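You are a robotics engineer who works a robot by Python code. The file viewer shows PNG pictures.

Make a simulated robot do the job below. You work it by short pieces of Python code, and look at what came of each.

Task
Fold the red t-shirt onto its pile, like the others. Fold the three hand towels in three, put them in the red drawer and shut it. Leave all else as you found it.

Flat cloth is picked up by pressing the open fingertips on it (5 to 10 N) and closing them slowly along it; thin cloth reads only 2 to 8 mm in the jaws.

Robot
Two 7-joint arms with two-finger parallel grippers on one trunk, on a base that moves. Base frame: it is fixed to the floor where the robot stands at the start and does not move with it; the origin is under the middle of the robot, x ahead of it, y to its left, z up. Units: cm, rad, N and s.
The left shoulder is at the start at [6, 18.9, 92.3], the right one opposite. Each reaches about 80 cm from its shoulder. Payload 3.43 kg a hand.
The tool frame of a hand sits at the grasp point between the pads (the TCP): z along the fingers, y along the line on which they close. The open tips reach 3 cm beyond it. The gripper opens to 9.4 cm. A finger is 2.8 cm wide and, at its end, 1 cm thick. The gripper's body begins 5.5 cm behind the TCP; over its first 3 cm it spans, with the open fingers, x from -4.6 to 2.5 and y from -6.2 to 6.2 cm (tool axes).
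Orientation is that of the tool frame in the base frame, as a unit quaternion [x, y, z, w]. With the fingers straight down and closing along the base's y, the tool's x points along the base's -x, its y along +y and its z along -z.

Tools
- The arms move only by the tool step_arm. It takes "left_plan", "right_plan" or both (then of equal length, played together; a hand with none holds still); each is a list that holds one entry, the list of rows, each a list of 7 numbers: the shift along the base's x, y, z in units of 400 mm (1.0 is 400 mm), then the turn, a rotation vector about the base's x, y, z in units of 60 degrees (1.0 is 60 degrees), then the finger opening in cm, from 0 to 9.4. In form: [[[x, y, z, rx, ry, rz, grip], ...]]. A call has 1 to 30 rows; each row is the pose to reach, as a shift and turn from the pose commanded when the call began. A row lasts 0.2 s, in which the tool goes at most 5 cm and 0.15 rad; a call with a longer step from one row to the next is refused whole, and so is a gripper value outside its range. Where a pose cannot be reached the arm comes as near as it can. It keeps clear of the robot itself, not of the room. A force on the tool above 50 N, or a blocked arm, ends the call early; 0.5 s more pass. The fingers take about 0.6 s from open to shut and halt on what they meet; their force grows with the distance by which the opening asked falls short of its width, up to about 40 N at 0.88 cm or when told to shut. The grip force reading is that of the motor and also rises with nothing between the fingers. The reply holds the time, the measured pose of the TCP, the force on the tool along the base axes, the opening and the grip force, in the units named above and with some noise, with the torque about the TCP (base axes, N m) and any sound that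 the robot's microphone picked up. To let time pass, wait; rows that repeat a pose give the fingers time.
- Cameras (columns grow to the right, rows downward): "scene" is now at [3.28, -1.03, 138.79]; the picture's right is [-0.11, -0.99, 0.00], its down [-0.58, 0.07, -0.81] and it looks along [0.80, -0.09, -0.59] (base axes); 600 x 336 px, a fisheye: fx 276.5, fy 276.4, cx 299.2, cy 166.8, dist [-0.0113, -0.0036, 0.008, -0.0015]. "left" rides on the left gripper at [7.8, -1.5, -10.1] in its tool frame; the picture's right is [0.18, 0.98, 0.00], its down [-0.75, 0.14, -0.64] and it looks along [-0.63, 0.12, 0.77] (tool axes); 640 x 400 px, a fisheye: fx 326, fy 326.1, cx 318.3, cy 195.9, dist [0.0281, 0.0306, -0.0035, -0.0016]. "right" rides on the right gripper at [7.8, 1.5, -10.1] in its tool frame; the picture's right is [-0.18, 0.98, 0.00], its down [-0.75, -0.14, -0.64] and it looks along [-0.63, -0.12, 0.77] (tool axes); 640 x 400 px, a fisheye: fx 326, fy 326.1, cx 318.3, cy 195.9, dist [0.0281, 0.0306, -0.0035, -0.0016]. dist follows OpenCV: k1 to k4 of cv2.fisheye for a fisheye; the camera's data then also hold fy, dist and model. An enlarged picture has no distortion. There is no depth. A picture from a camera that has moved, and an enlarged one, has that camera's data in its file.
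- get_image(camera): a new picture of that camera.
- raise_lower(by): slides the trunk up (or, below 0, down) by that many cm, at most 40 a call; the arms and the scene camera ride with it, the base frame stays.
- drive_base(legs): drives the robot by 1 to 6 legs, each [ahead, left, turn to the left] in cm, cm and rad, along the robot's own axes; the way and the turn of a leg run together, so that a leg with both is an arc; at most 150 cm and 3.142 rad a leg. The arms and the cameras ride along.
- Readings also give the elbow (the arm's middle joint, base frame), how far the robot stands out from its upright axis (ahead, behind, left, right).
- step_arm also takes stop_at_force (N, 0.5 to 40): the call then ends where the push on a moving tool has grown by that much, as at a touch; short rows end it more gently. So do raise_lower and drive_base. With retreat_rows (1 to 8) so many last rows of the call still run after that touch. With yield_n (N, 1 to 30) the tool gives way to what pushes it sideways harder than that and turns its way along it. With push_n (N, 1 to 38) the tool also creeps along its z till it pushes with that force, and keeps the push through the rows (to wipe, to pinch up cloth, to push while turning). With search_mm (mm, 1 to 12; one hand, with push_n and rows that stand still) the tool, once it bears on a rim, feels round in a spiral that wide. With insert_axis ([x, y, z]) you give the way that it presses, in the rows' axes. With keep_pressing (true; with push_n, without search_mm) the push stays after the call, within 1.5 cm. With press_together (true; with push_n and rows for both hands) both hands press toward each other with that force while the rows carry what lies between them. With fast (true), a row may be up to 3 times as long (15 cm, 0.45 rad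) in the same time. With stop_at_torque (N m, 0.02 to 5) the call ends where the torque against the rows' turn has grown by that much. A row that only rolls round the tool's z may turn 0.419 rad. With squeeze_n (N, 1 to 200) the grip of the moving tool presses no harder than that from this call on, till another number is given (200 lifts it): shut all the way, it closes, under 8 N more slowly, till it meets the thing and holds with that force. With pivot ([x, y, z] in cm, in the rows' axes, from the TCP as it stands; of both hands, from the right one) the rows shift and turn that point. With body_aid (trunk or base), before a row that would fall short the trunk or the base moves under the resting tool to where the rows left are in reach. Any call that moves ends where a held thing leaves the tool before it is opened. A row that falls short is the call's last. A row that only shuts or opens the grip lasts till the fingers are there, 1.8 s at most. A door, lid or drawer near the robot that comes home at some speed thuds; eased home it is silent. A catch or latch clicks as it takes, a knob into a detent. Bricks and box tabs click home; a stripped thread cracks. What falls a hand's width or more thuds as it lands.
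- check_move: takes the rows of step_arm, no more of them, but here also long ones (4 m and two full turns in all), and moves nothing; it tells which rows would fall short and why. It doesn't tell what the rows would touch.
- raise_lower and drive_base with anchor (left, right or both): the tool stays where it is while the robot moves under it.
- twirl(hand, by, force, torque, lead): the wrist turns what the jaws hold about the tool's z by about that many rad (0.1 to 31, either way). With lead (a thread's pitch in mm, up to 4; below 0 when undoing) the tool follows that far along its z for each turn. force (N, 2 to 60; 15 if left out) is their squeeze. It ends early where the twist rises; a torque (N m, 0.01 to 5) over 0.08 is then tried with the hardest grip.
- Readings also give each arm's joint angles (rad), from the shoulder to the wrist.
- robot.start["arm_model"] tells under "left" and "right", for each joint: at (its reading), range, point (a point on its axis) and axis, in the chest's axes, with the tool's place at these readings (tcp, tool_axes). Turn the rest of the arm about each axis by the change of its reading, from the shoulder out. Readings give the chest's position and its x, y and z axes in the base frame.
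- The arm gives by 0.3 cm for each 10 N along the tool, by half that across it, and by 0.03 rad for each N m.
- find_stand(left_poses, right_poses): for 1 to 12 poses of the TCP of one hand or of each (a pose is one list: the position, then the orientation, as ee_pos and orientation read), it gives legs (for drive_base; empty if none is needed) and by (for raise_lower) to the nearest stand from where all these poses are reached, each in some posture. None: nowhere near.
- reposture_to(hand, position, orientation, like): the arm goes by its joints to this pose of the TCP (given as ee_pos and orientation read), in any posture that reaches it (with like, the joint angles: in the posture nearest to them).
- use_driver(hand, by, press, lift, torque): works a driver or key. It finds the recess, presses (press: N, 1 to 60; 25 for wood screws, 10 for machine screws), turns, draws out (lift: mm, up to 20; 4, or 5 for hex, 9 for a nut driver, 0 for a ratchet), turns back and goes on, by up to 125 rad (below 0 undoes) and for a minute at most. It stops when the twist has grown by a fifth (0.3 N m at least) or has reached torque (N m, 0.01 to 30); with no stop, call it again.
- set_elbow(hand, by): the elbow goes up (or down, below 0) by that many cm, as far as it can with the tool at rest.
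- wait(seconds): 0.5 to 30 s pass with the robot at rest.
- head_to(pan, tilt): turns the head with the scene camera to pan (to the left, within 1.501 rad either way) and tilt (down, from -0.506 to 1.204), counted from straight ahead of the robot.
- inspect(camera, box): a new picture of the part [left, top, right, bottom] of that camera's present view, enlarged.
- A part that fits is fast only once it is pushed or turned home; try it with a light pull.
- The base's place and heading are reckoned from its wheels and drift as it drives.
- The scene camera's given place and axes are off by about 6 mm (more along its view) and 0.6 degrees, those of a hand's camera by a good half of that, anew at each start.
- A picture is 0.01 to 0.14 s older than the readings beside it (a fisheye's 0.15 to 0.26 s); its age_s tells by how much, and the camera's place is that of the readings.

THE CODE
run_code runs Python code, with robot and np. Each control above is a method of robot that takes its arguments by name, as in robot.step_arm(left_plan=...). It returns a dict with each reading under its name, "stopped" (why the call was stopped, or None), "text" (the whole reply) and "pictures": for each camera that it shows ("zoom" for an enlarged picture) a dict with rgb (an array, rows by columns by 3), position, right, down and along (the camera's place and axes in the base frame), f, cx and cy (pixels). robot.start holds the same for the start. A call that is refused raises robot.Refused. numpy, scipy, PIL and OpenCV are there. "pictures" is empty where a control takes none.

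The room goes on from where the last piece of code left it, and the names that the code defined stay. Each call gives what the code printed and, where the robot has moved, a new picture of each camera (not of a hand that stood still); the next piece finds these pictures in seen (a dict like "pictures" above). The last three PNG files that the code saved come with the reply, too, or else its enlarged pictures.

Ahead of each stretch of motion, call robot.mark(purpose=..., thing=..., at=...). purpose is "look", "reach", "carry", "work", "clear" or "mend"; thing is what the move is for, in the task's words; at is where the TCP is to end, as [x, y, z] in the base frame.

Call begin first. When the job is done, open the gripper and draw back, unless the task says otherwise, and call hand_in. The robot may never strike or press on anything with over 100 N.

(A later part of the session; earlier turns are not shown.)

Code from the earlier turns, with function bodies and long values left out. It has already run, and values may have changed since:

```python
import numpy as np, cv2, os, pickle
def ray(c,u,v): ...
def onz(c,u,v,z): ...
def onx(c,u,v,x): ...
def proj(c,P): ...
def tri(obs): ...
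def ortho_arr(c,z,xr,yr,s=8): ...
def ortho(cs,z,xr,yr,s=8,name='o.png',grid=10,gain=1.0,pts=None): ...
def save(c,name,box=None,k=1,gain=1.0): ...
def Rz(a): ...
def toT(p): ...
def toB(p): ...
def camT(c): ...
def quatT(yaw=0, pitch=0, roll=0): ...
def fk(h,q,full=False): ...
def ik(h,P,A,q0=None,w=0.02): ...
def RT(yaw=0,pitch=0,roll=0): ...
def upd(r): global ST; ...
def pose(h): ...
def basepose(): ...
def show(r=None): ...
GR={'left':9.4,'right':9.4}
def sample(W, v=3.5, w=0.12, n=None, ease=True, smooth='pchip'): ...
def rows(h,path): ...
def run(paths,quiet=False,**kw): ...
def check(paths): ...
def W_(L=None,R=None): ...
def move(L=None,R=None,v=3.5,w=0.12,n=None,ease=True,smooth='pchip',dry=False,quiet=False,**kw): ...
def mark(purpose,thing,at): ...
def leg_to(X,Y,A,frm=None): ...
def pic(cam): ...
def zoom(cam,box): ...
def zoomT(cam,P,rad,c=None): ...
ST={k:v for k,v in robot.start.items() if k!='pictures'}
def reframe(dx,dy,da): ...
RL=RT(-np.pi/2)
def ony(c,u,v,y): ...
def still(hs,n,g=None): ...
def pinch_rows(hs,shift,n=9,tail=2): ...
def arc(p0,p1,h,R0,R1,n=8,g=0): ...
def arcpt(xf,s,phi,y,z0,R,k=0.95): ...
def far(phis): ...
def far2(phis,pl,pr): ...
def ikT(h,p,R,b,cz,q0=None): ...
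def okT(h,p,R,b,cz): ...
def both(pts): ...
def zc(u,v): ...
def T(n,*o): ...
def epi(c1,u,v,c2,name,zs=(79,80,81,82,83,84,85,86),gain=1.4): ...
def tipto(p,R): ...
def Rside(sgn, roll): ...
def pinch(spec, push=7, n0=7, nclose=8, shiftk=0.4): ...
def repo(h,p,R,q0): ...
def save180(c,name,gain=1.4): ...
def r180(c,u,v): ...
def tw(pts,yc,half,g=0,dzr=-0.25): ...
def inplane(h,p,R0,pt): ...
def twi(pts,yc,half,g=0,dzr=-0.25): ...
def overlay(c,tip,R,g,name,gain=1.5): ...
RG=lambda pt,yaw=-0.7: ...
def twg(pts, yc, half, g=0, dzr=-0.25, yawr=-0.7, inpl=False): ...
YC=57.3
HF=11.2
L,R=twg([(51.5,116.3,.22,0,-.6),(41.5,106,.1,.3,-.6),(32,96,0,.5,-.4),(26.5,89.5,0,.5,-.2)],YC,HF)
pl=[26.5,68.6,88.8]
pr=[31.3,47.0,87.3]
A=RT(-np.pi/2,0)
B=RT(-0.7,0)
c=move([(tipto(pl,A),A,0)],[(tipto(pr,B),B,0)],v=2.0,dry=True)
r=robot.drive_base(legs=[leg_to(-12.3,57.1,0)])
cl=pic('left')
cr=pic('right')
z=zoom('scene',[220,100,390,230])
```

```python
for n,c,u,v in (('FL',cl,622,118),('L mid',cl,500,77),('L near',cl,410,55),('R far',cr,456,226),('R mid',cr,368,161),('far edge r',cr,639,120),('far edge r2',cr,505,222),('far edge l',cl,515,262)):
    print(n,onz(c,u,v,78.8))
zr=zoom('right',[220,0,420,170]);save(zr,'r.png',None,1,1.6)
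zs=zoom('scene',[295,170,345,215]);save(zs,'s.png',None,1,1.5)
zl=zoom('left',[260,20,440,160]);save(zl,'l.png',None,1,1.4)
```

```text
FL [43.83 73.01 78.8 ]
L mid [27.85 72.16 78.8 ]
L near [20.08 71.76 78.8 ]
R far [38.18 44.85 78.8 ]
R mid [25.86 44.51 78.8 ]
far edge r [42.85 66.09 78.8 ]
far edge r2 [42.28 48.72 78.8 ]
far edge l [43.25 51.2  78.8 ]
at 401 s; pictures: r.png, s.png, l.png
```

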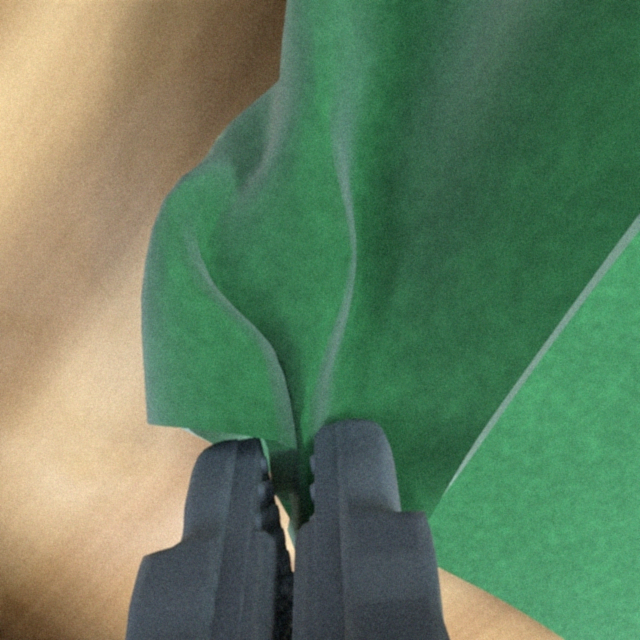

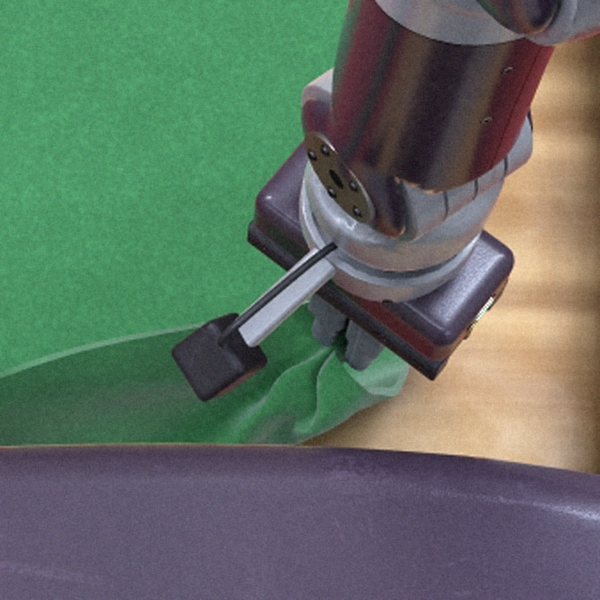

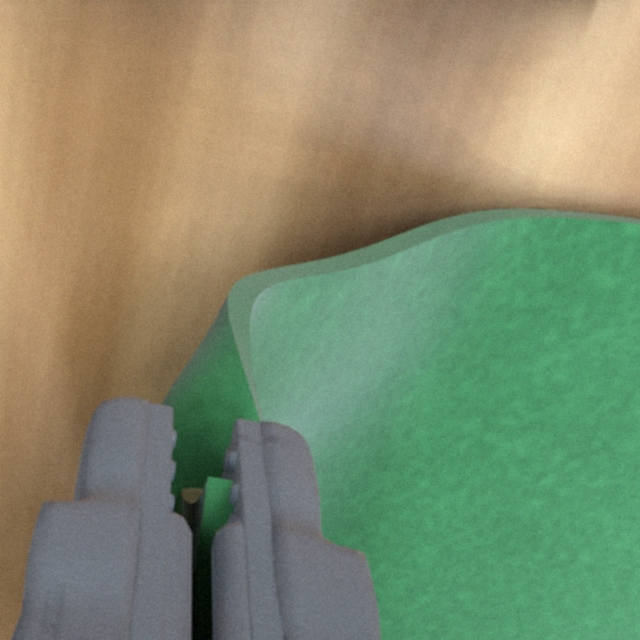

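```python
lp=[(17.5,68.9,90.2,-.03),(20.8,69.1,89.6,-.08),(22.6,69.3,86.5,-.16),(24.9,69.4,82.8,-.32),(26.4,69.4,80.6,-.45)]
rp=[(18.6,47.3,86.6,0),(18.8,47.7,85.6,-.03),(19.3,48.0,83.8,-.07),(20.1,48.3,81.8,-.11),(20.8,48.4,80.4,-.15)]
def mk(h,pts,R0_,g=0):
    W=[]
    for q in pts:
        A=inplane(h,q[:3],R0_,q[3]);W.append((tipto(q[:3],A),A,q[4] if len(q)>4 else g))
    return W
L=mk('left',lp,RL);R=mk('right',rp,RT(-0.7))
print([round(np.linalg.norm(np.array(a[:3])-b[:3]),1) for a,b in zip(lp,rp)])
c=move(L,R,v=1.6,dry=True);print(c['text'][:300])
if 'every row' in c['text']:
    mark('work','green hand towel',L[-1][0])
    r=move(L,R,v=1.6)
    cl=pic('left');cr=pic('right');z=zoom('scene',[240,130,370,230]);save(z,'s.png',None,1,1.3)
    ortho([z],79.8,(10,48),(38,80),s=16,name='o.png',grid=5,gain=1.3)
```

```text
[np.float64(21.9), np.float64(21.9), np.float64(21.7), np.float64(21.7), np.float64(21.7)]
14 rows: every row is in reach
every row is in reach
left p [27.69 69.13 83.34] z-ax [-0.42  0.09 -0.9 ] y-ax [ 0.91  0.02 -0.42] F [-0.3 -1.3 -1.3] gap 0.67 gf 28.9
right p [21.26 48.51 83.43] z-ax [-0.14 -0.05 -0.99] y-ax [ 0.63  0.76 -0.13] F [ 0.1  0.3 -0.3] gap 0.44 gf 39.8
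t 404.1 base [-12.67  57.57   0.  ] chest z 139.85
  > left joints allow a turn about the tool's z of: [1.571, -4.363]
  > right joints allow a turn about the tool's z of: [1.92, -4.014]
at 404 s; pictures: scene, right, left, s.png, o.png
```

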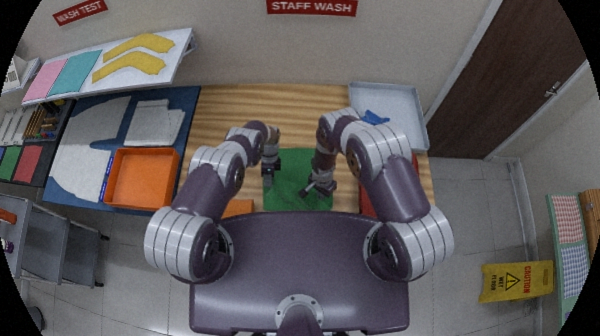

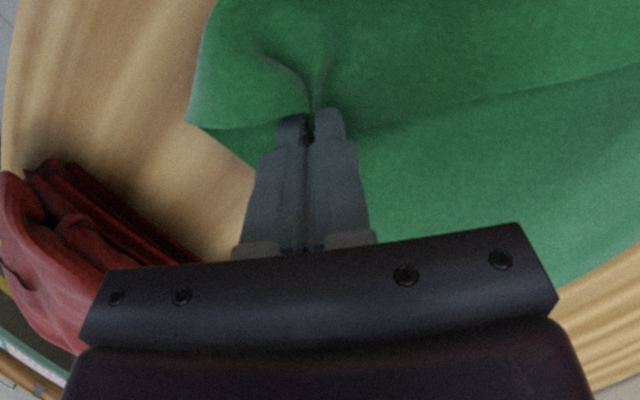

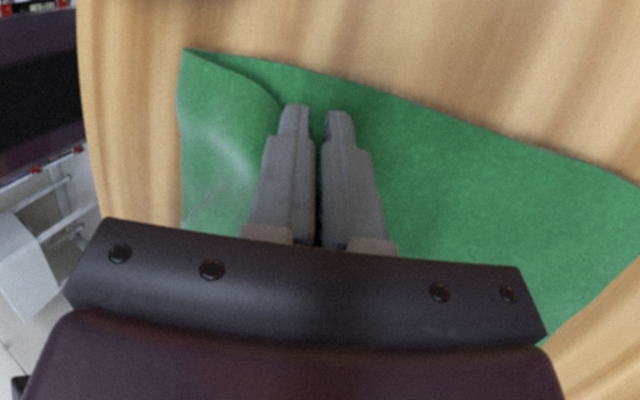

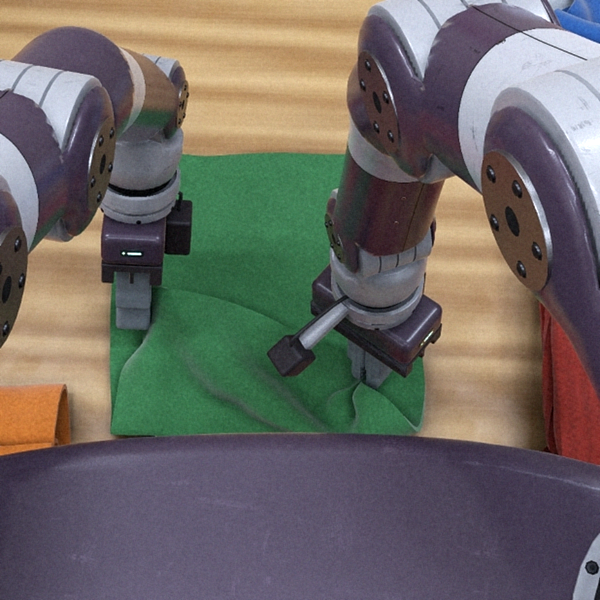

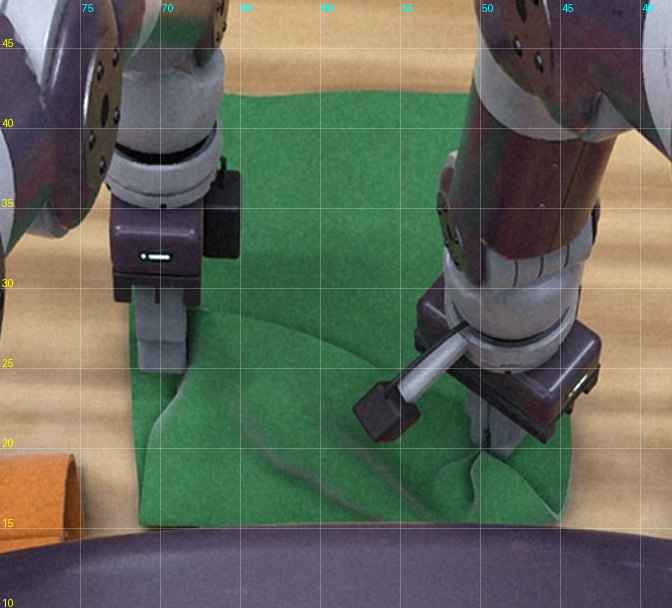

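```python
pr,Mr=pose('right');pl,Ml=pose('left')
B=RT(-0.7,0);tr=pr+3*Mr[:,2]
mark('work','green hand towel',tipto(tr+[0.4,0,-1.2],B))
r=move(R=[(tipto(tr+[0.3,-.1,-0.6],B),B,0),(tipto(tr+[0.4,-.1,-1.5],B),B,0)],v=0.5,stop_at_force=2.5)
print(r['stopped'])
```

```text
STOPPED: stopped in row 6 (right hand): the force on the tool changed by as much as was asked; the commanded pose now lies on the row's line, as far along as the tool got
left p [27.69 69.12 83.35] z-ax [-0.42  0.09 -0.9 ] y-ax [ 0.91  0.02 -0.42] F [-0.3 -1.3 -1.3] gap 0.67 gf 29.0
right p [21.15 48.36 82.34] z-ax [-0. -0. -1.] y-ax [ 0.64  0.77 -0.  ] F [0.2 0.3 1.2] gap 0.44 gf 40.3
t 406.1 base [-12.67  57.57   0.  ] chest z 139.78
  > right joints allow a turn about the tool's z of: [4.712, -6.283]
  > stopped in row 6 (right hand): the force on the tool changed by as much as was asked; the commanded pose now lies on the row's line, as far along as the tool got
stopped in row 6 (right hand): the force on the tool changed by as much as was asked; the commanded pose now lies on the row's line, as far along as the tool got
at 406 s; pictures: scene, right
```

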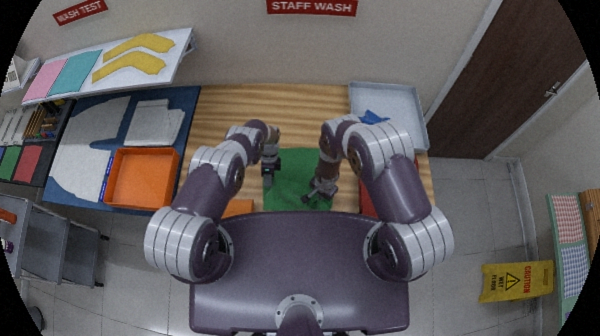

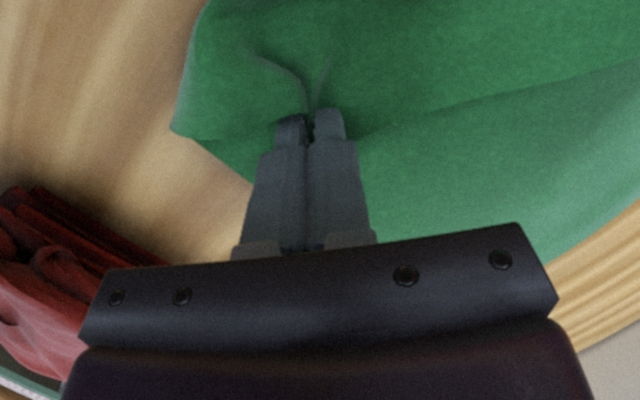

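```python
pr,Mr=pose('right');pl,Ml=pose('left')
n=8
P={'right':[(pr+np.array([0.25,-0.1,-0.15])*(i+1)/n,Mr,0.4+5.2*(i+1)/n) for i in range(n)],
   'left':[(pl+np.array([0,1.7,0])*(i+1)/n,Ml,0) for i in range(n)]}
r=run(P);GR['right']=5.6
cl=pic('left');cr=pic('right');z=zoom('scene',[240,130,370,230]);save(z,'s.png',None,1,1.3);save(cr,'r.png',(120,0,520,250),2,1.6)
```

```text
left p [27.76 70.79 83.33] z-ax [-0.42  0.09 -0.9 ] y-ax [ 0.91  0.02 -0.42] F [-0.4 -1.3 -1.5] gap 0.67 gf 28.5
right p [21.37 48.27 82.17] z-ax [ 0. -0. -1.] y-ax [0.65 0.76 0.  ] F [ 0.2  0.1 -0.5] gap 5.65 gf 0.1
t 408.0 base [-12.67  57.57   0.  ] chest z 139.28
  > left joints allow a turn about the tool's z of: [1.571, -4.363]
  > right joints allow a turn about the tool's z of: [4.712, -6.283]
at 408 s; pictures: scene, right, left, s.png, r.png
```

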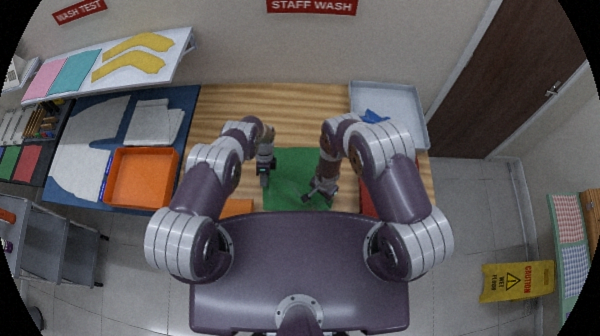

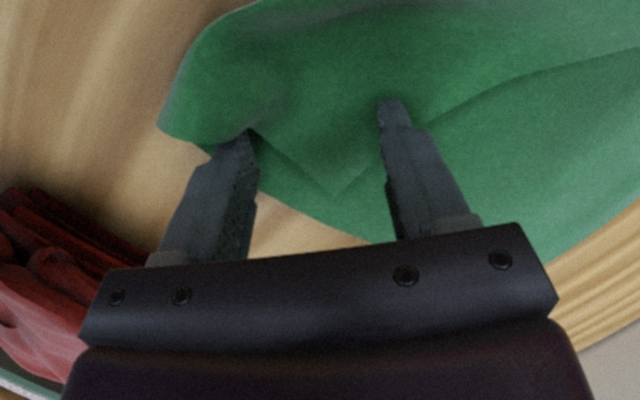

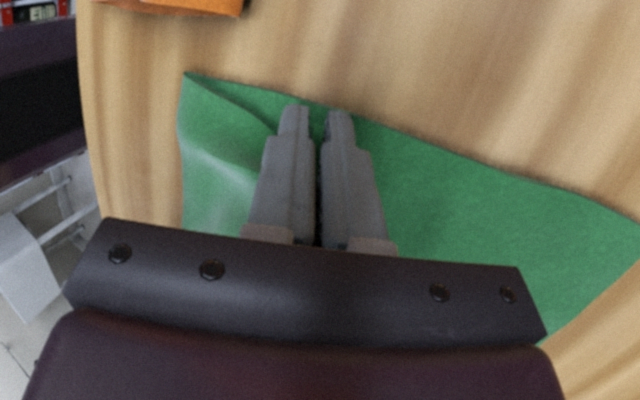

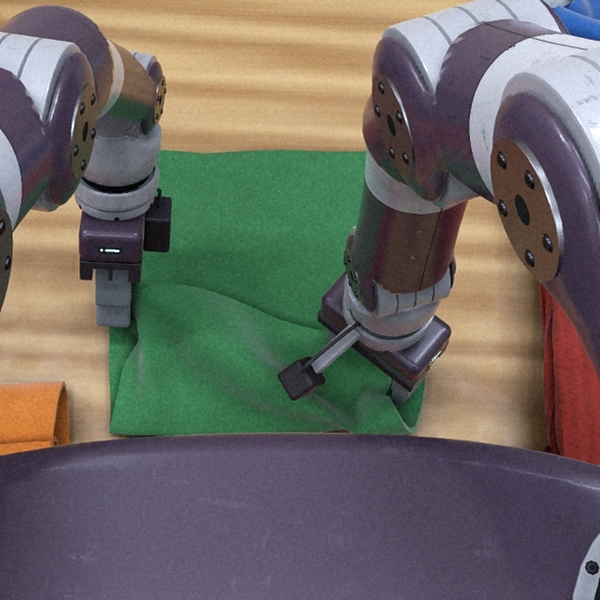

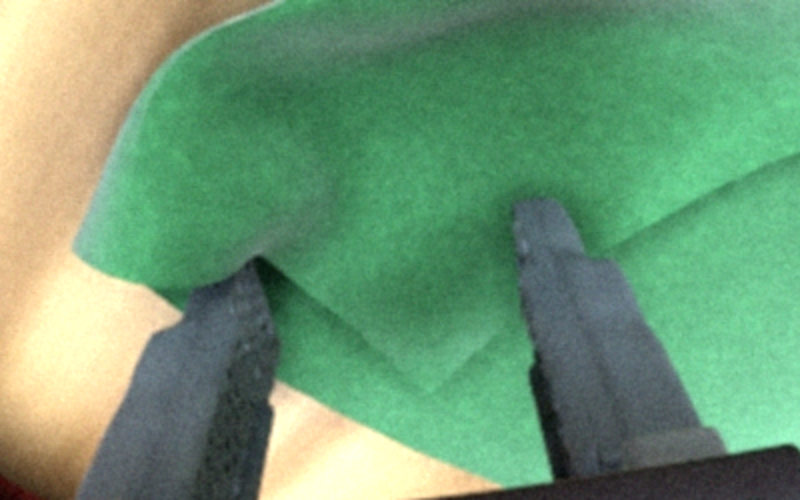

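```python
pr,Mr=pose('right');tr=pr+3*Mr[:,2]
lp=[(27.6,71.2,80.9,-.45,3),(30.5,71.2,82.6,-.35,4),(31.5,70.8,87,-.15,5.0),(25,70,91,0,5.0),(18.5,69.5,89,0,5.0)]
L=mk('left',lp,RL)
R=[(tipto(tr+[0.8,-.5,0.4],Mr),Mr,5.6),(tipto(tr+[2.2,-1.2,2.2],Mr),Mr,5.6),(tipto(tr+[2.2,-1.2,7],RT(-0.95)),RT(-0.95),5.4),(tipto([21,47.3,89.5],RT(-1.3)),RT(-1.3),5.2),(tipto([18.5,47.5,89],RL),RL,5.0)]
c=move(L,R,v=2.2,dry=True);print(c['text'][:300])
if 'every row' in c['text']:
    mark('clear','green hand towel',L[-1][0])
    r=move(L,R,v=2.2)
    cl=pic('left');cr=pic('right');z=zoom('scene',[240,130,370,230]);save(z,'s.png',None,1,1.3)
    ortho([cl],79.8,(10,48),(38,80),s=16,name='o.png',grid=5,gain=1.4)
    ortho([cr],79.8,(10,48),(38,80),s=16,name='o2.png',grid=5,gain=1.4)
```

```text
14 rows: every row is in reach
every row is in reach
left p [18.41 69.57 92.03] z-ax [ 0.  0. -1.] y-ax [ 1. -0.  0.] F [0.4 0.2 0.3] gap 5.02 gf 0.1
right p [18.55 47.46 92.  ] z-ax [-0. -0. -1.] y-ax [ 1.    0.01 -0.  ] F [ 0.4  0.  -0.2] gap 5.04 gf 0.1
t 411.4 base [-12.67  57.57   0.  ] chest z 139.58
  > left joints allow a turn about the tool's z of: [1.571, -4.189]
  > right joints allow a turn about the tool's z of: [3.84, -6.283]
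at 411 s; pictures: scene, right, left, s.png, o.png, o2.png
```

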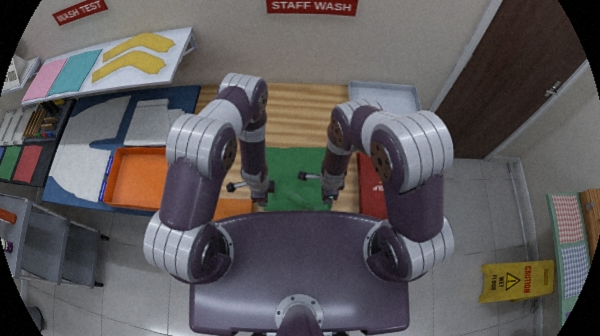

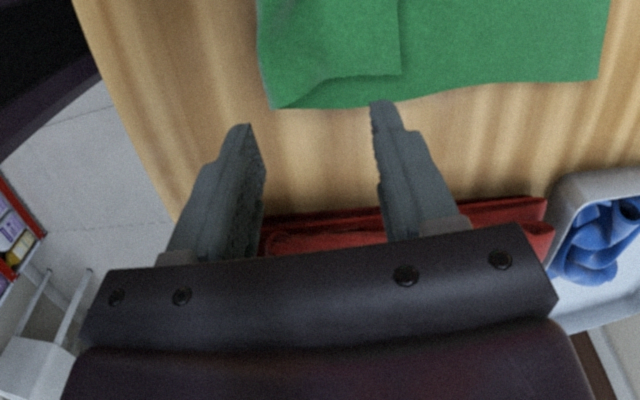

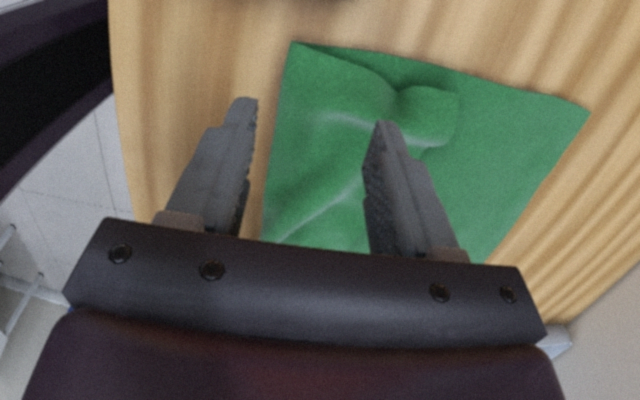

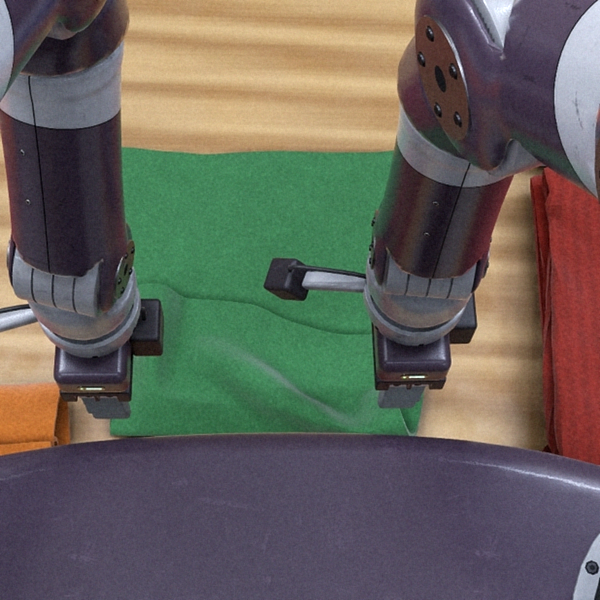

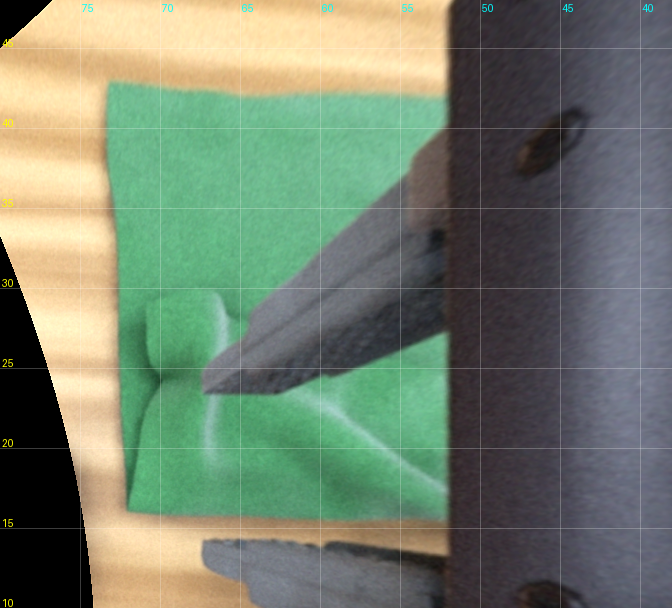

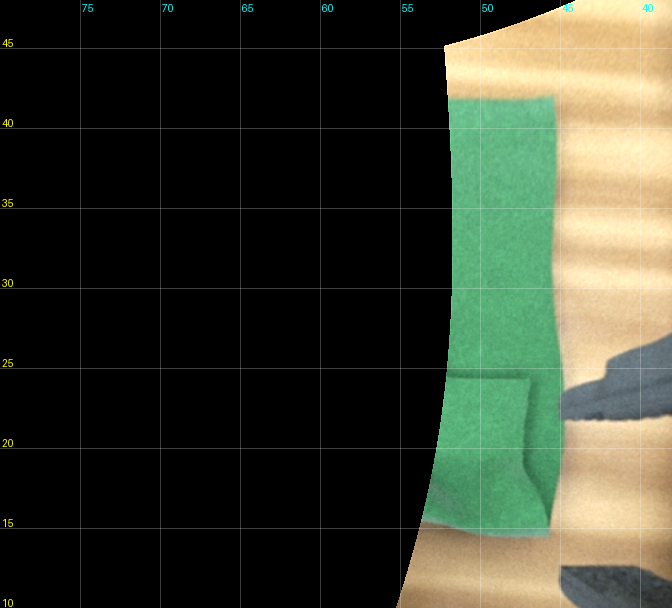

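```python
zr=zoom('right',[230,0,430,140]);save(zr,'r.png',None,1,1.5)
zs=zoom('scene',[300,185,345,220]);save(zs,'s.png',None,1,1.6)
zl=zoom('left',[240,20,480,200]);save(zl,'l.png',None,1,1.5)
```

```text
at 411 s; pictures: r.png, s.png, l.png
```

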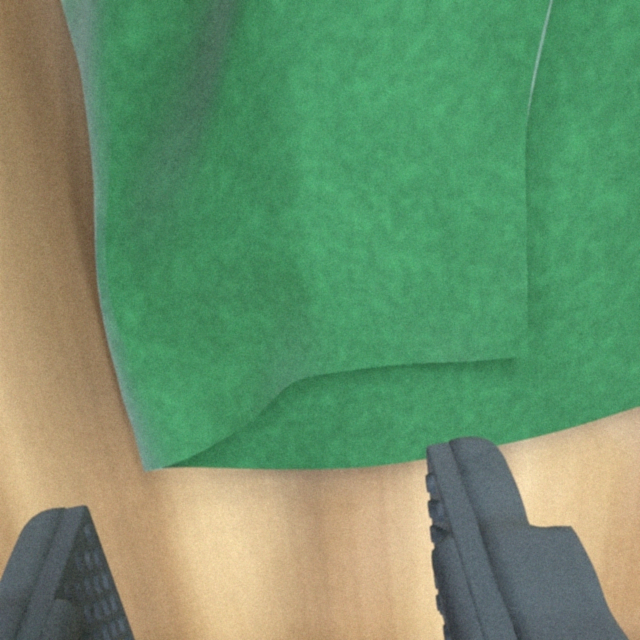

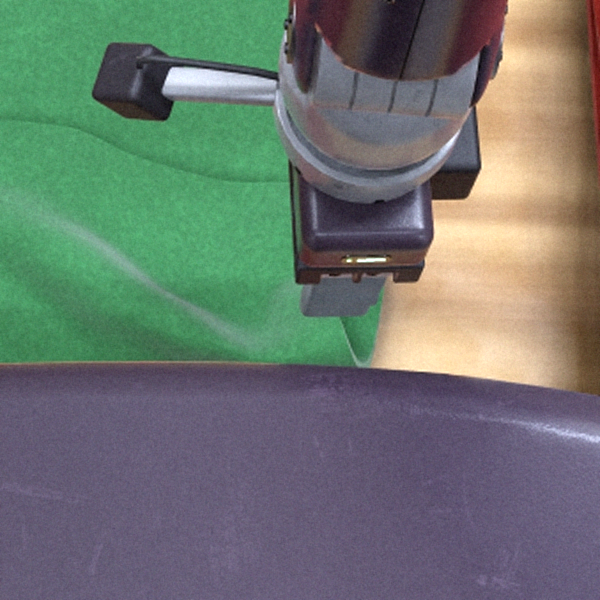

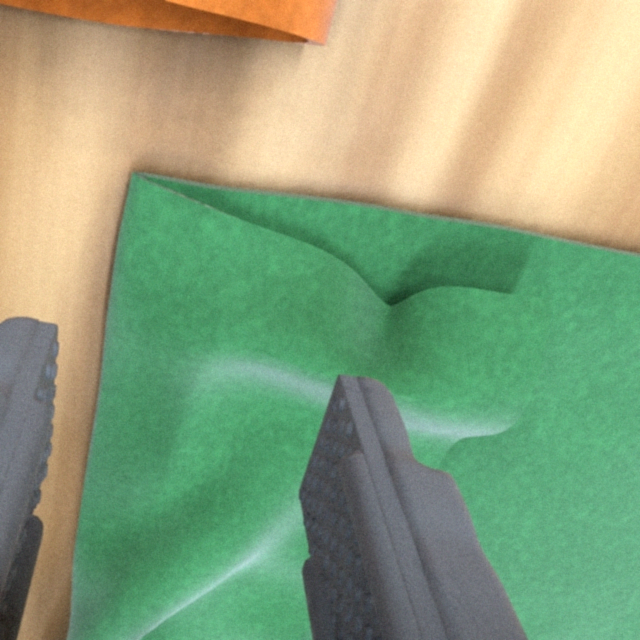

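```python
print(basepose())
for bx in (-12.67,-9,-7):
  for cz in (130.5,125,120):
    o=[]
    for h,y in (('left',70.2),('right',48.2)):
        for x,z,pt in ((17.2,79.3,.1),(31,90,-.1),(40.3,80.9,-.5),(44.5,82.8,-.35)):
            A=RT(-np.pi/2,pt)
            o.append(okT(h,tipto([x,y,z],A),A,np.array([bx,57.57,0]),cz))
    print(bx,cz,o)
```

```text
[-12.67  57.57   0.  ]
-12.67 130.5 [(np.True_, array([-0.28,  1.09,  0.82,  1.56,  0.07, -0.42, -1.35])), (np.True_, array([-0.16,  0.99,  0.43,  1.43,  0.04,  0.39, -1.45])), (np.False_, array([-0.11,  1.79, -0.22,  0.93,  0.06,  0.95, -1.5 ])), (np.False_, array([-0.11,  1.78, -0.22,  0.82,  0.04,  0.95, -1.49])), (np.True_, array([-0.42,  1.05,  0.87,  1.49,  0.11, -0.36,  1.88])), (np.True_, array([-0.23,  1.04,  0.34,  1.47,  0.06,  0.4 ,  1.75])), (np.False_, array([-0.16,  1.79, -0.21,  0.92,  0.09,  0.95,  1.68])), (np.False_, array([-0.16,  1.78, -0.21,  0.81,  0.06,  0.95,  1.69]))]
-12.67 125 [(np.True_, array([-0.28,  0.86,  0.87,  1.71,  0.07, -0.4 , -1.36])), (np.True_, array([-0.16,  0.83,  0.43,  1.53,  0.03,  0.46, -1.45])), (np.False_, array([-0.11,  1.64, -0.22,  1.09,  0.06,  0.95, -1.5 ])), (np.False_, array([-0.11,  1.63, -0.22,  0.98,  0.04,  0.95, -1.49])), (np.True_, array([-0.42,  0.78,  0.99,  1.59,  0.13, -0.31,  1.86])), (np.True_, array([-0.23,  0.88,  0.34,  1.56,  0.05,  0.46,  1.76])), (np.False_, array([-0.16,  1.64, -0.21,  1.07,  0.09,  0.95,  1.68])), (np.False_, array([-0.16,  1.63, -0.21,  0.97,  0.06,  0.95,  1.69]))]
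-12.67 120 [(np.True_, array([-0.28,  0.67,  0.86,  1.87,  0.08, -0.35, -1.37])), (np.True_, array([-0.16,  0.7 ,  0.4 ,  1.61,  0.03,  0.54, -1.44])), (np.False_, array([-0.11,  1.5 , -0.22,  1.22,  0.06,  0.95, -1.5 ])), (np.False_, array([-0.11,  1.49, -0.22,  1.12,  0.04,  0.95, -1.49])), (np.True_, array([-0.42,  0.32,  1.37,  1.46,  0.38, -0.11,  1.61])), (np.True_, array([-0.23,  0.75,  0.33,  1.62,  0.04,  0.55,  1.76])), (np.False_, array([-0.16,  1.5 , -0.21,  1.21,  0.09,  0.95,  1.68])), (np.False_, array([-0.16,  1.49, -0.21,  1.1 ,  0.06,  0.95,  1.69]))]
-9 130.5 [(np.True_, array([-0.34,  1.06,  0.93,  1.58,  0.07, -0.52, -1.29])), (np.True_, array([-0.17,  0.89,  0.55,  1.52,  0.06,  0.29, -1.46])), (np.False_, array([-0.12,  1.78, -0.22,  0.99,  0.07,  0.95, -1.5 ])), (np.False_, array([-0.11,  1.76, -0.22,  0.9 ,  0.05,  0.95, -1.49])), (np.True_, array([-0.49,  1.03,  0.96,  1.52,  0.11, -0.46,  1.96])), (np.True_, array([-0.26,  0.97,  0.4 ,  1.59,  0.09,  0.28,  1.74])), (np.False_, array([-0.17,  1.78, -0.21,  0.98,  0.1 ,  0.95,  1.68])), (np.False_, array([-0.17,  1.77, -0.21,  0.88,  0.07,  0.95,  1.7 ]))]
-9 125 [(np.True_, array([-0.34,  0.81,  0.99,  1.73,  0.07, -0.49, -1.3 ])), (np.True_, array([-0.17,  0.73,  0.52,  1.63,  0.05,  0.36, -1.45])), (np.False_, array([-0.12,  1.62, -0.22,  1.16,  0.07,  0.95, -1.5 ])), (np.False_, array([-0.11,  1.6 , -0.22,  1.06,  0.05,  0.95, -1.49])), (np.True_, array([-0.49,  0.74,  1.08,  1.63,  0.12, -0.4 ,  1.95])), (np.True_, array([-0.26,  0.8 ,  0.41,  1.68,  0.07,  0.36,  1.76])), (np.False_, array([-0.17,  1.62, -0.21,  1.15,  0.1 ,  0.95,  1.68])), (np.False_, array([-0.17,  1.61, -0.21,  1.05,  0.07,  0.95,  1.7 ]))]
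-9 120 [(np.True_, array([-0.34,  0.6 ,  0.99,  1.89,  0.08, -0.44, -1.31])), (np.True_, array([-0.17,  0.6 ,  0.48,  1.72,  0.04,  0.44, -1.44])), (np.False_, array([-0.12,  1.48, -0.22,  1.3 ,  0.07,  0.95, -1.5 ])), (np.False_, array([-0.11,  1.46, -0.22,  1.2 ,  0.05,  0.95, -1.49])), (np.True_, array([-0.49,  0.42,  1.22,  1.69,  0.17, -0.29,  1.9 ])), (np.True_, array([-0.26,  0.65,  0.39,  1.75,  0.06,  0.45,  1.77])), (np.False_, array([-0.17,  1.48, -0.21,  1.29,  0.1 ,  0.95,  1.68])), (np.False_, array([-0.17,  1.46, -0.21,  1.19,  0.07,  0.95,  1.7 ]))]
-7 130.5 [(np.True_, array([-0.38,  1.04,  0.99,  1.58,  0.07, -0.57, -1.25])), (np.True_, array([-0.18,  0.82,  0.63,  1.55,  0.08,  0.24, -1.47])), (np.False_, array([-0.12,  1.77, -0.22,  1.03,  0.07,  0.95, -1.5 ])), (np.False_, array([-0.12,  1.75, -0.22,  0.94,  0.05,  0.95, -1.49])), (np.True_, array([-0.54,  0.93,  1.15,  1.42,  0.12, -0.45,  2.  ])), (np.True_, array([-0.27,  0.95,  0.4 ,  1.67,  0.13,  0.21,  1.71])), (np.False_, array([-0.18,  1.78, -0.21,  1.02,  0.1 ,  0.95,  1.68])), (np.False_, array([-0.18,  1.76, -0.21,  0.92,  0.07,  0.95,  1.7 ]))]
-7 125 [(np.True_, array([-0.38,  0.79,  1.06,  1.74,  0.07, -0.54, -1.26])), (np.True_, array([-0.18,  0.67,  0.59,  1.68,  0.06,  0.31, -1.45])), (np.False_, array([-0.12,  1.61, -0.22,  1.2 ,  0.07,  0.95, -1.5 ])), (np.False_, array([-0.12,  1.59, -0.22,  1.11,  0.05,  0.95, -1.49])), (np.True_, array([-0.54,  0.72,  1.14,  1.64,  0.12, -0.44,  2.  ])), (np.True_, array([-0.27,  0.76,  0.43,  1.75,  0.09,  0.3 ,  1.75])), (np.False_, array([-0.18,  1.61, -0.21,  1.19,  0.1 ,  0.95,  1.68])), (np.False_, array([-0.18,  1.59, -0.21,  1.09,  0.07,  0.95,  1.7 ]))]
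-7 120 [(np.True_, array([-0.38,  0.57,  1.06,  1.9 ,  0.08, -0.48, -1.27])), (np.True_, array([-0.18,  0.54,  0.53,  1.78,  0.05,  0.4 , -1.43])), (np.False_, array([-0.12,  1.47, -0.22,  1.34,  0.07,  0.95, -1.5 ])), (np.False_, array([-0.12,  1.44, -0.22,  1.25,  0.05,  0.95, -1.49])), (np.True_, array([-0.54,  0.4 ,  1.27,  1.72,  0.16, -0.33,  1.96])), (np.True_, array([-0.27,  0.61,  0.42,  1.81,  0.07,  0.39,  1.77])), (np.False_, array([-0.18,  1.47, -0.21,  1.33,  0.1 ,  0.95,  1.68])), (np.False_, array([-0.18,  1.45, -0.21,  1.24,  0.07,  0.95,  1.7 ]))]
at 411 s; pictures: none, as the robot has not moved
```

```python
for bx in (-12.67,-9,-7,-5):
  for cz in (139.5,130.5,122):
    o=[]
    for h,y in (('left',70.4),('right',48.0)):
        A=RT(-np.pi/2,0.1);k,q=okT(h,tipto([16.8,y,79],A),A,np.array([bx,57.57,0]),cz)
        best=None
        for pt in np.arange(-0.6,0.01,0.05):
            A=RT(-np.pi/2,pt)
            if okT(h,tipto([41.3,y,81],A),A,np.array([bx,57.57,0]),cz)[0]: best=round(pt,2);break
        o.append((bool(k),round(q[5],2),best))
    print(bx,cz,o)
```

```text
-12.67 139.5 [(True, np.float64(-0.41), None), (True, np.float64(-0.37), None)]
-12.67 130.5 [(True, np.float64(-0.44), np.float64(-0.15)), (True, np.float64(-0.38), np.float64(-0.15))]
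-12.67 122 [(True, np.float64(-0.38), np.float64(-0.2)), (True, np.float64(-0.28), np.float64(-0.15))]
-9 139.5 [(True, np.float64(-0.51), np.float64(-0.1)), (True, np.float64(-0.46), np.float64(-0.1))]
-9 130.5 [(True, np.float64(-0.53), np.float64(-0.25)), (True, np.float64(-0.47), np.float64(-0.25))]
-9 122 [(True, np.float64(-0.47), np.float64(-0.3)), (True, np.float64(-0.37), np.float64(-0.25))]
-7 139.5 [(True, np.float64(-0.56), np.float64(-0.2)), (True, np.float64(-0.51), np.float64(-0.15))]
-7 130.5 [(True, np.float64(-0.58), np.float64(-0.3)), (True, np.float64(-0.5), np.float64(-0.3))]
-7 122 [(True, np.float64(-0.52), np.float64(-0.3)), (True, np.float64(-0.41), np.float64(-0.3))]
-5 139.5 [(True, np.float64(-0.61), np.float64(-0.25)), (True, np.float64(-0.55), np.float64(-0.25))]
-5 130.5 [(True, np.float64(-0.63), np.float64(-0.35)), (True, np.float64(-0.55), np.float64(-0.35))]
-5 122 [(True, np.float64(-0.57), np.float64(-0.35)), (True, np.float64(-0.44), np.float64(-0.35))]
at 411 s; pictures: none, as the robot has not moved
```

```python
mark('reach','green hand towel',[17.7,70,83])
r=robot.drive_base(legs=[leg_to(-6.8,58.5,0)],anchor='both');upd(r);show(r)
print(ST['left_joint angles'],ST['right_joint angles'])
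A=RT(-np.pi/2,0.1)
L=[(tipto([17.7,70.0,86.5],A),A,4.8)];R=[(tipto([16.7,48.3,86.2],A),A,4.8)]
c=move(L,R,v=2,dry=True);print(c['text'][:400])
```

```text
left p [18.36 69.49 92.08] z-ax [ 0.  0. -1.] y-ax [ 1. -0.  0.] F [0.2 0.1 0.1] gap 5.02 gf 0.0
right p [18.48 47.55 92.01] z-ax [ 0. -0. -1.] y-ax [1. 0. 0.] F [ 0.1  0.6 -0.4] gap 5.04 gf 0.1
t 413.0 base [-8.47 57.78 -0.  ] chest z 139.55
  > cut short: leg 1
[-0.344, 1.166, 0.628, 1.745, 0.003, -0.403, -1.23] [-0.382, 0.625, 1.642, 0.88, 0.469, -0.005, 1.478]
4 rows: every row is in reach
every row is in reach
at 413 s; pictures: scene
```

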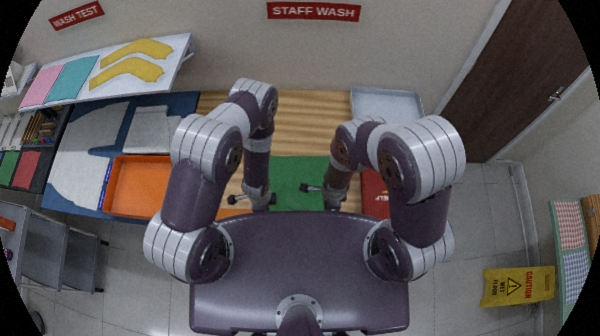

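```python
A=RT(-np.pi/2,0.1)
L=[(tipto([17.7,70.0,89.3],A),A,4.8)];R=[(tipto([16.7,48.3,89.1],A),A,4.8)]
c=move(L,R,v=2,dry=True);print(c['text'][:200])
r=move(L,R,v=1.5)
r=robot.raise_lower(by=-7.0);upd(r);show(r)
print(ST['left_joint angles'],ST['right_joint angles'])
cl=pic('left');cr=pic('right')
overlay(cl,[17.7,70.0,79.0],A,4.8,'l.png');overlay(cr,[16.7,48.3,78.8],A,4.8,'r.png')
```

```text
4 rows: every row is in reach
every row is in reach
left p [17.45 69.96 92.3 ] z-ax [ 0.1  -0.   -0.99] y-ax [ 1.  -0.   0.1] F [0.5 0.4 0.6] gap 4.72 gf 0.1
right p [16.45 48.27 92.05] z-ax [ 0.09 -0.   -1.  ] y-ax [1.   0.   0.09] F [-0.2  0.1 -0.4] gap 4.75 gf 0.0
t 414.3 base [-8.47 57.77 -0.  ] chest z 139.81
  > left joints allow a turn about the tool's z of: [1.745, -4.189]
  > right joints allow a turn about the tool's z of: [1.222, -4.887]
left p [17.43 69.95 85.27] z-ax [ 0.1  0.  -1. ] y-ax [ 1.  -0.   0.1] F [0.3 0.5 0.7] gap 4.72 gf 0.2
right p [16.46 48.29 85.09] z-ax [ 0.1  0.  -1. ] y-ax [1.  0.  0.1] F [ 0.3  0.  -0.5] gap 4.75 gf 0.1
t 415.7 base [-8.47 57.78 -0.  ] chest z 133.09
[-0.372, 1.18, 0.686, 1.766, 0.065, -0.586, -1.253] [-0.494, 0.642, 1.642, 0.984, 0.215, -0.216, 1.852]
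at 416 s; pictures: scene, right, left, l.png, r.png
```

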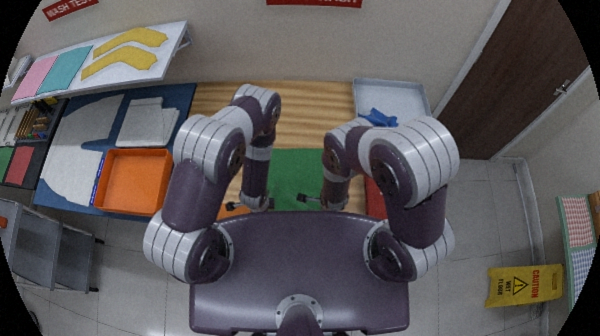

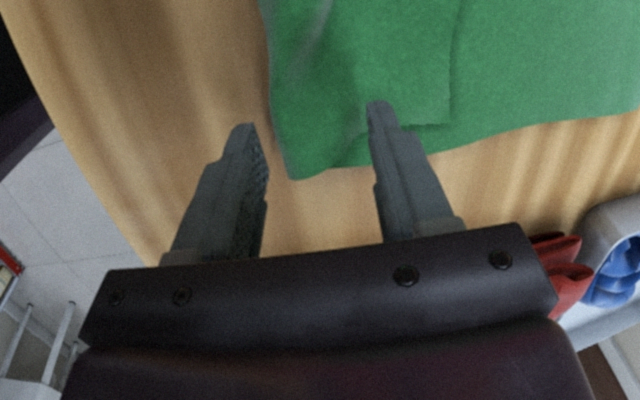

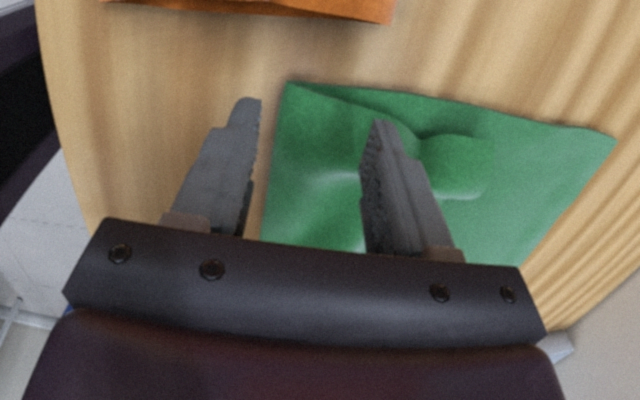

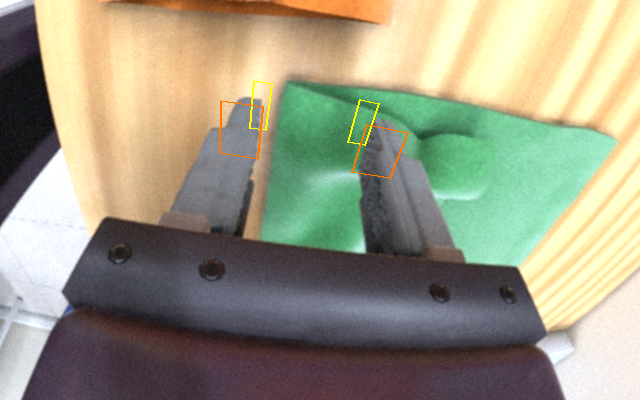

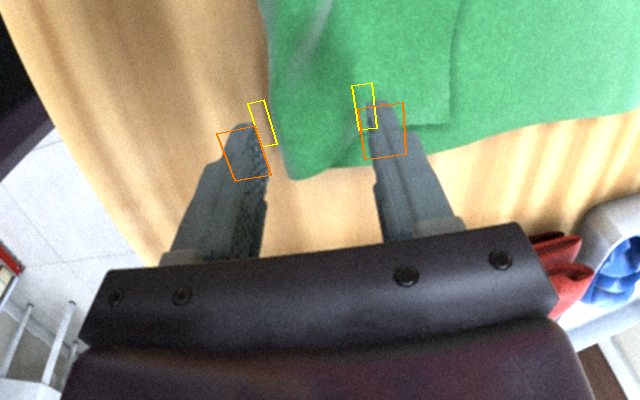

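```python
L=[(tipto([17.7,69.8,79.9],A),A,4.8)];R=[(tipto([16.6,47.9,79.7],A),A,4.8)]
r=move(L,R,v=1.2,quiet=True)
mark('work','green hand towel',[19.5,69.8,82])
r=pinch({'left':[1,0,0],'right':[1,0,0]},push=7)
cl=pic('left');cr=pic('right');save(cl,'l.png',(160,0,520,250),2,1.5);save(cr,'r.png',(160,0,520,250),2,1.5)
```

```text
left p [19.39 69.89 81.64] z-ax [ 0.1  -0.01 -1.  ] y-ax [ 1.  -0.   0.1] F [-2.1 -0.3  5.7] gap 0.73 gf 9.3
right p [18.24 47.96 81.49] z-ax [ 0.1   0.   -0.99] y-ax [ 0.99 -0.    0.1 ] F [-1.5  2.2  6.5] gap 0.86 gf 13.2
t 420.6 base [-8.47 57.77 -0.  ] chest z 132.73
  > left joints allow a turn about the tool's z of: [1.571, -4.189]
  > right joints allow a turn about the tool's z of: [1.396, -4.887]
at 421 s; pictures: scene, right, left, l.png, r.png
```

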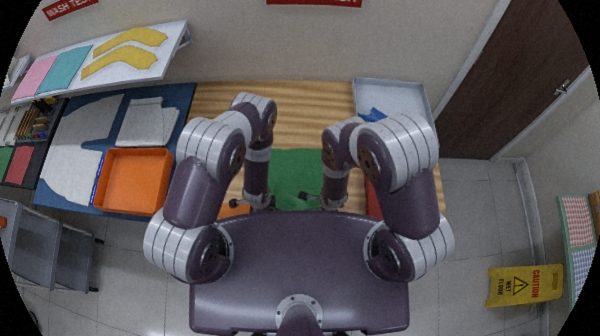

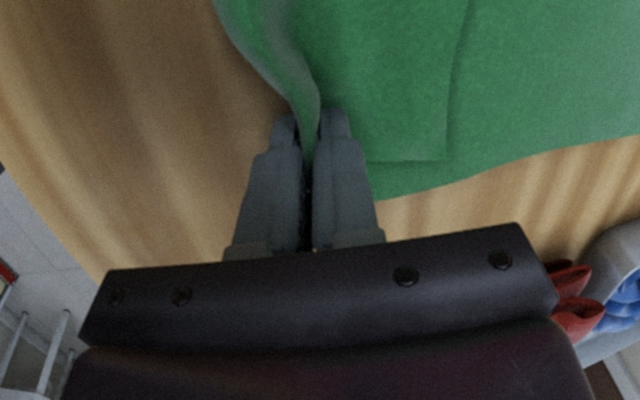

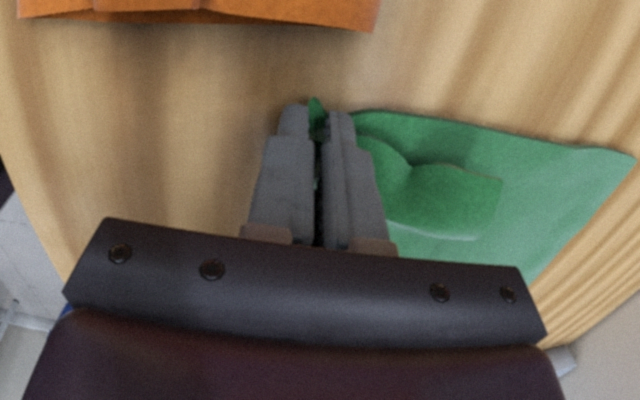

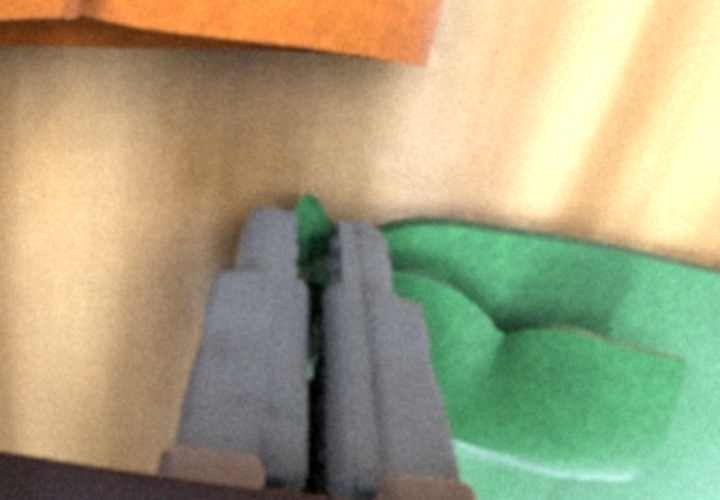

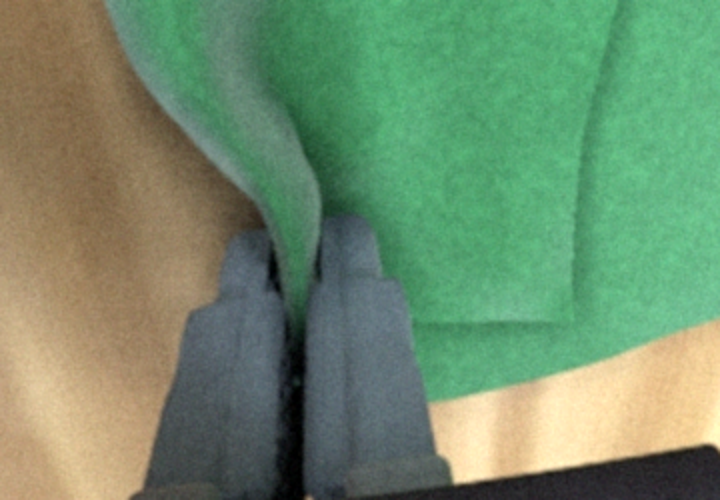

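```python
print(onz(cl,635,160,78.8),onz(cl,502,180,80),onz(cr,446,160,79.6),onz(cr,639,136,78.8))
def mkp(pts,g=0,yaw=-np.pi/2):
    W=[]
    for q in pts:
        A=RT(yaw,q[3]);W.append((tipto(q[:3],A),A,q[4] if len(q)>4 else g))
    return W
lp=[(20.8,69.9,80.6,.1),(24.5,70.0,84.6,.06),(28.2,70.1,88.2,0),(31.5,70.2,89.6,-.06),(35.3,70.3,87.8,-.14),(38.4,70.5,84.5,-.22),(40.4,70.6,81.2,-.27)]
rp=[(x-1.15+0.05*i,48.0-0.03*i,z-0.25,pt) for i,(x,y,z,pt) in enumerate(lp)]
L=mkp(lp);R=mkp(rp)
c=move(L,R,v=2.0,dry=True);print(c['text'][:600])
```

```text
[43.54 72.93 78.8 ] [29.7 70.1 80. ] [24.38 46.4  79.6 ] [40.67 44.49 78.8 ]
18 rows: every row is in reach
every row is in reach
at 421 s; pictures: scene
```

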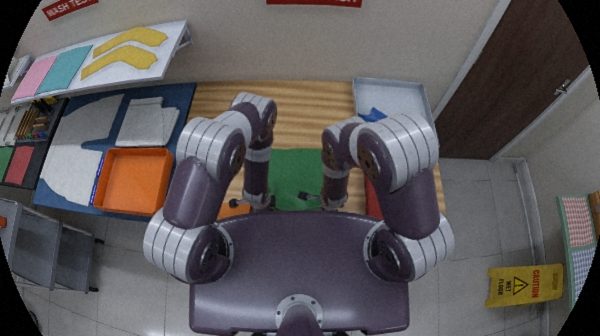

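```python
mark('work','green hand towel',L[-1][0])
r=move(L,R,v=2.0)
cl=pic('left');cr=pic('right');z=zoom('scene',[245,130,365,220]);save(z,'s.png',None,1,1.3)
ortho([z],80.3,(20,52),(38,80),s=16,name='o.png',grid=5,gain=1.3)
```

```text
left p [41.32 70.54 83.9 ] z-ax [-0.26  0.   -0.96] y-ax [ 0.96  0.   -0.26] F [-0.1 -0.9 -0.6] gap 0.63 gf 6.0
right p [40.43 47.81 83.6 ] z-ax [-0.27 -0.   -0.96] y-ax [ 0.96 -0.   -0.27] F [0.  0.  0.8] gap 0.84 gf 12.0
t 424.8 base [-8.47 57.78 -0.  ] chest z 133.01
  > left joints allow a turn about the tool's z of: [1.396, -4.363]
  > right joints allow a turn about the tool's z of: [1.222, -4.712]
at 425 s; pictures: scene, right, left, s.png, o.png
```

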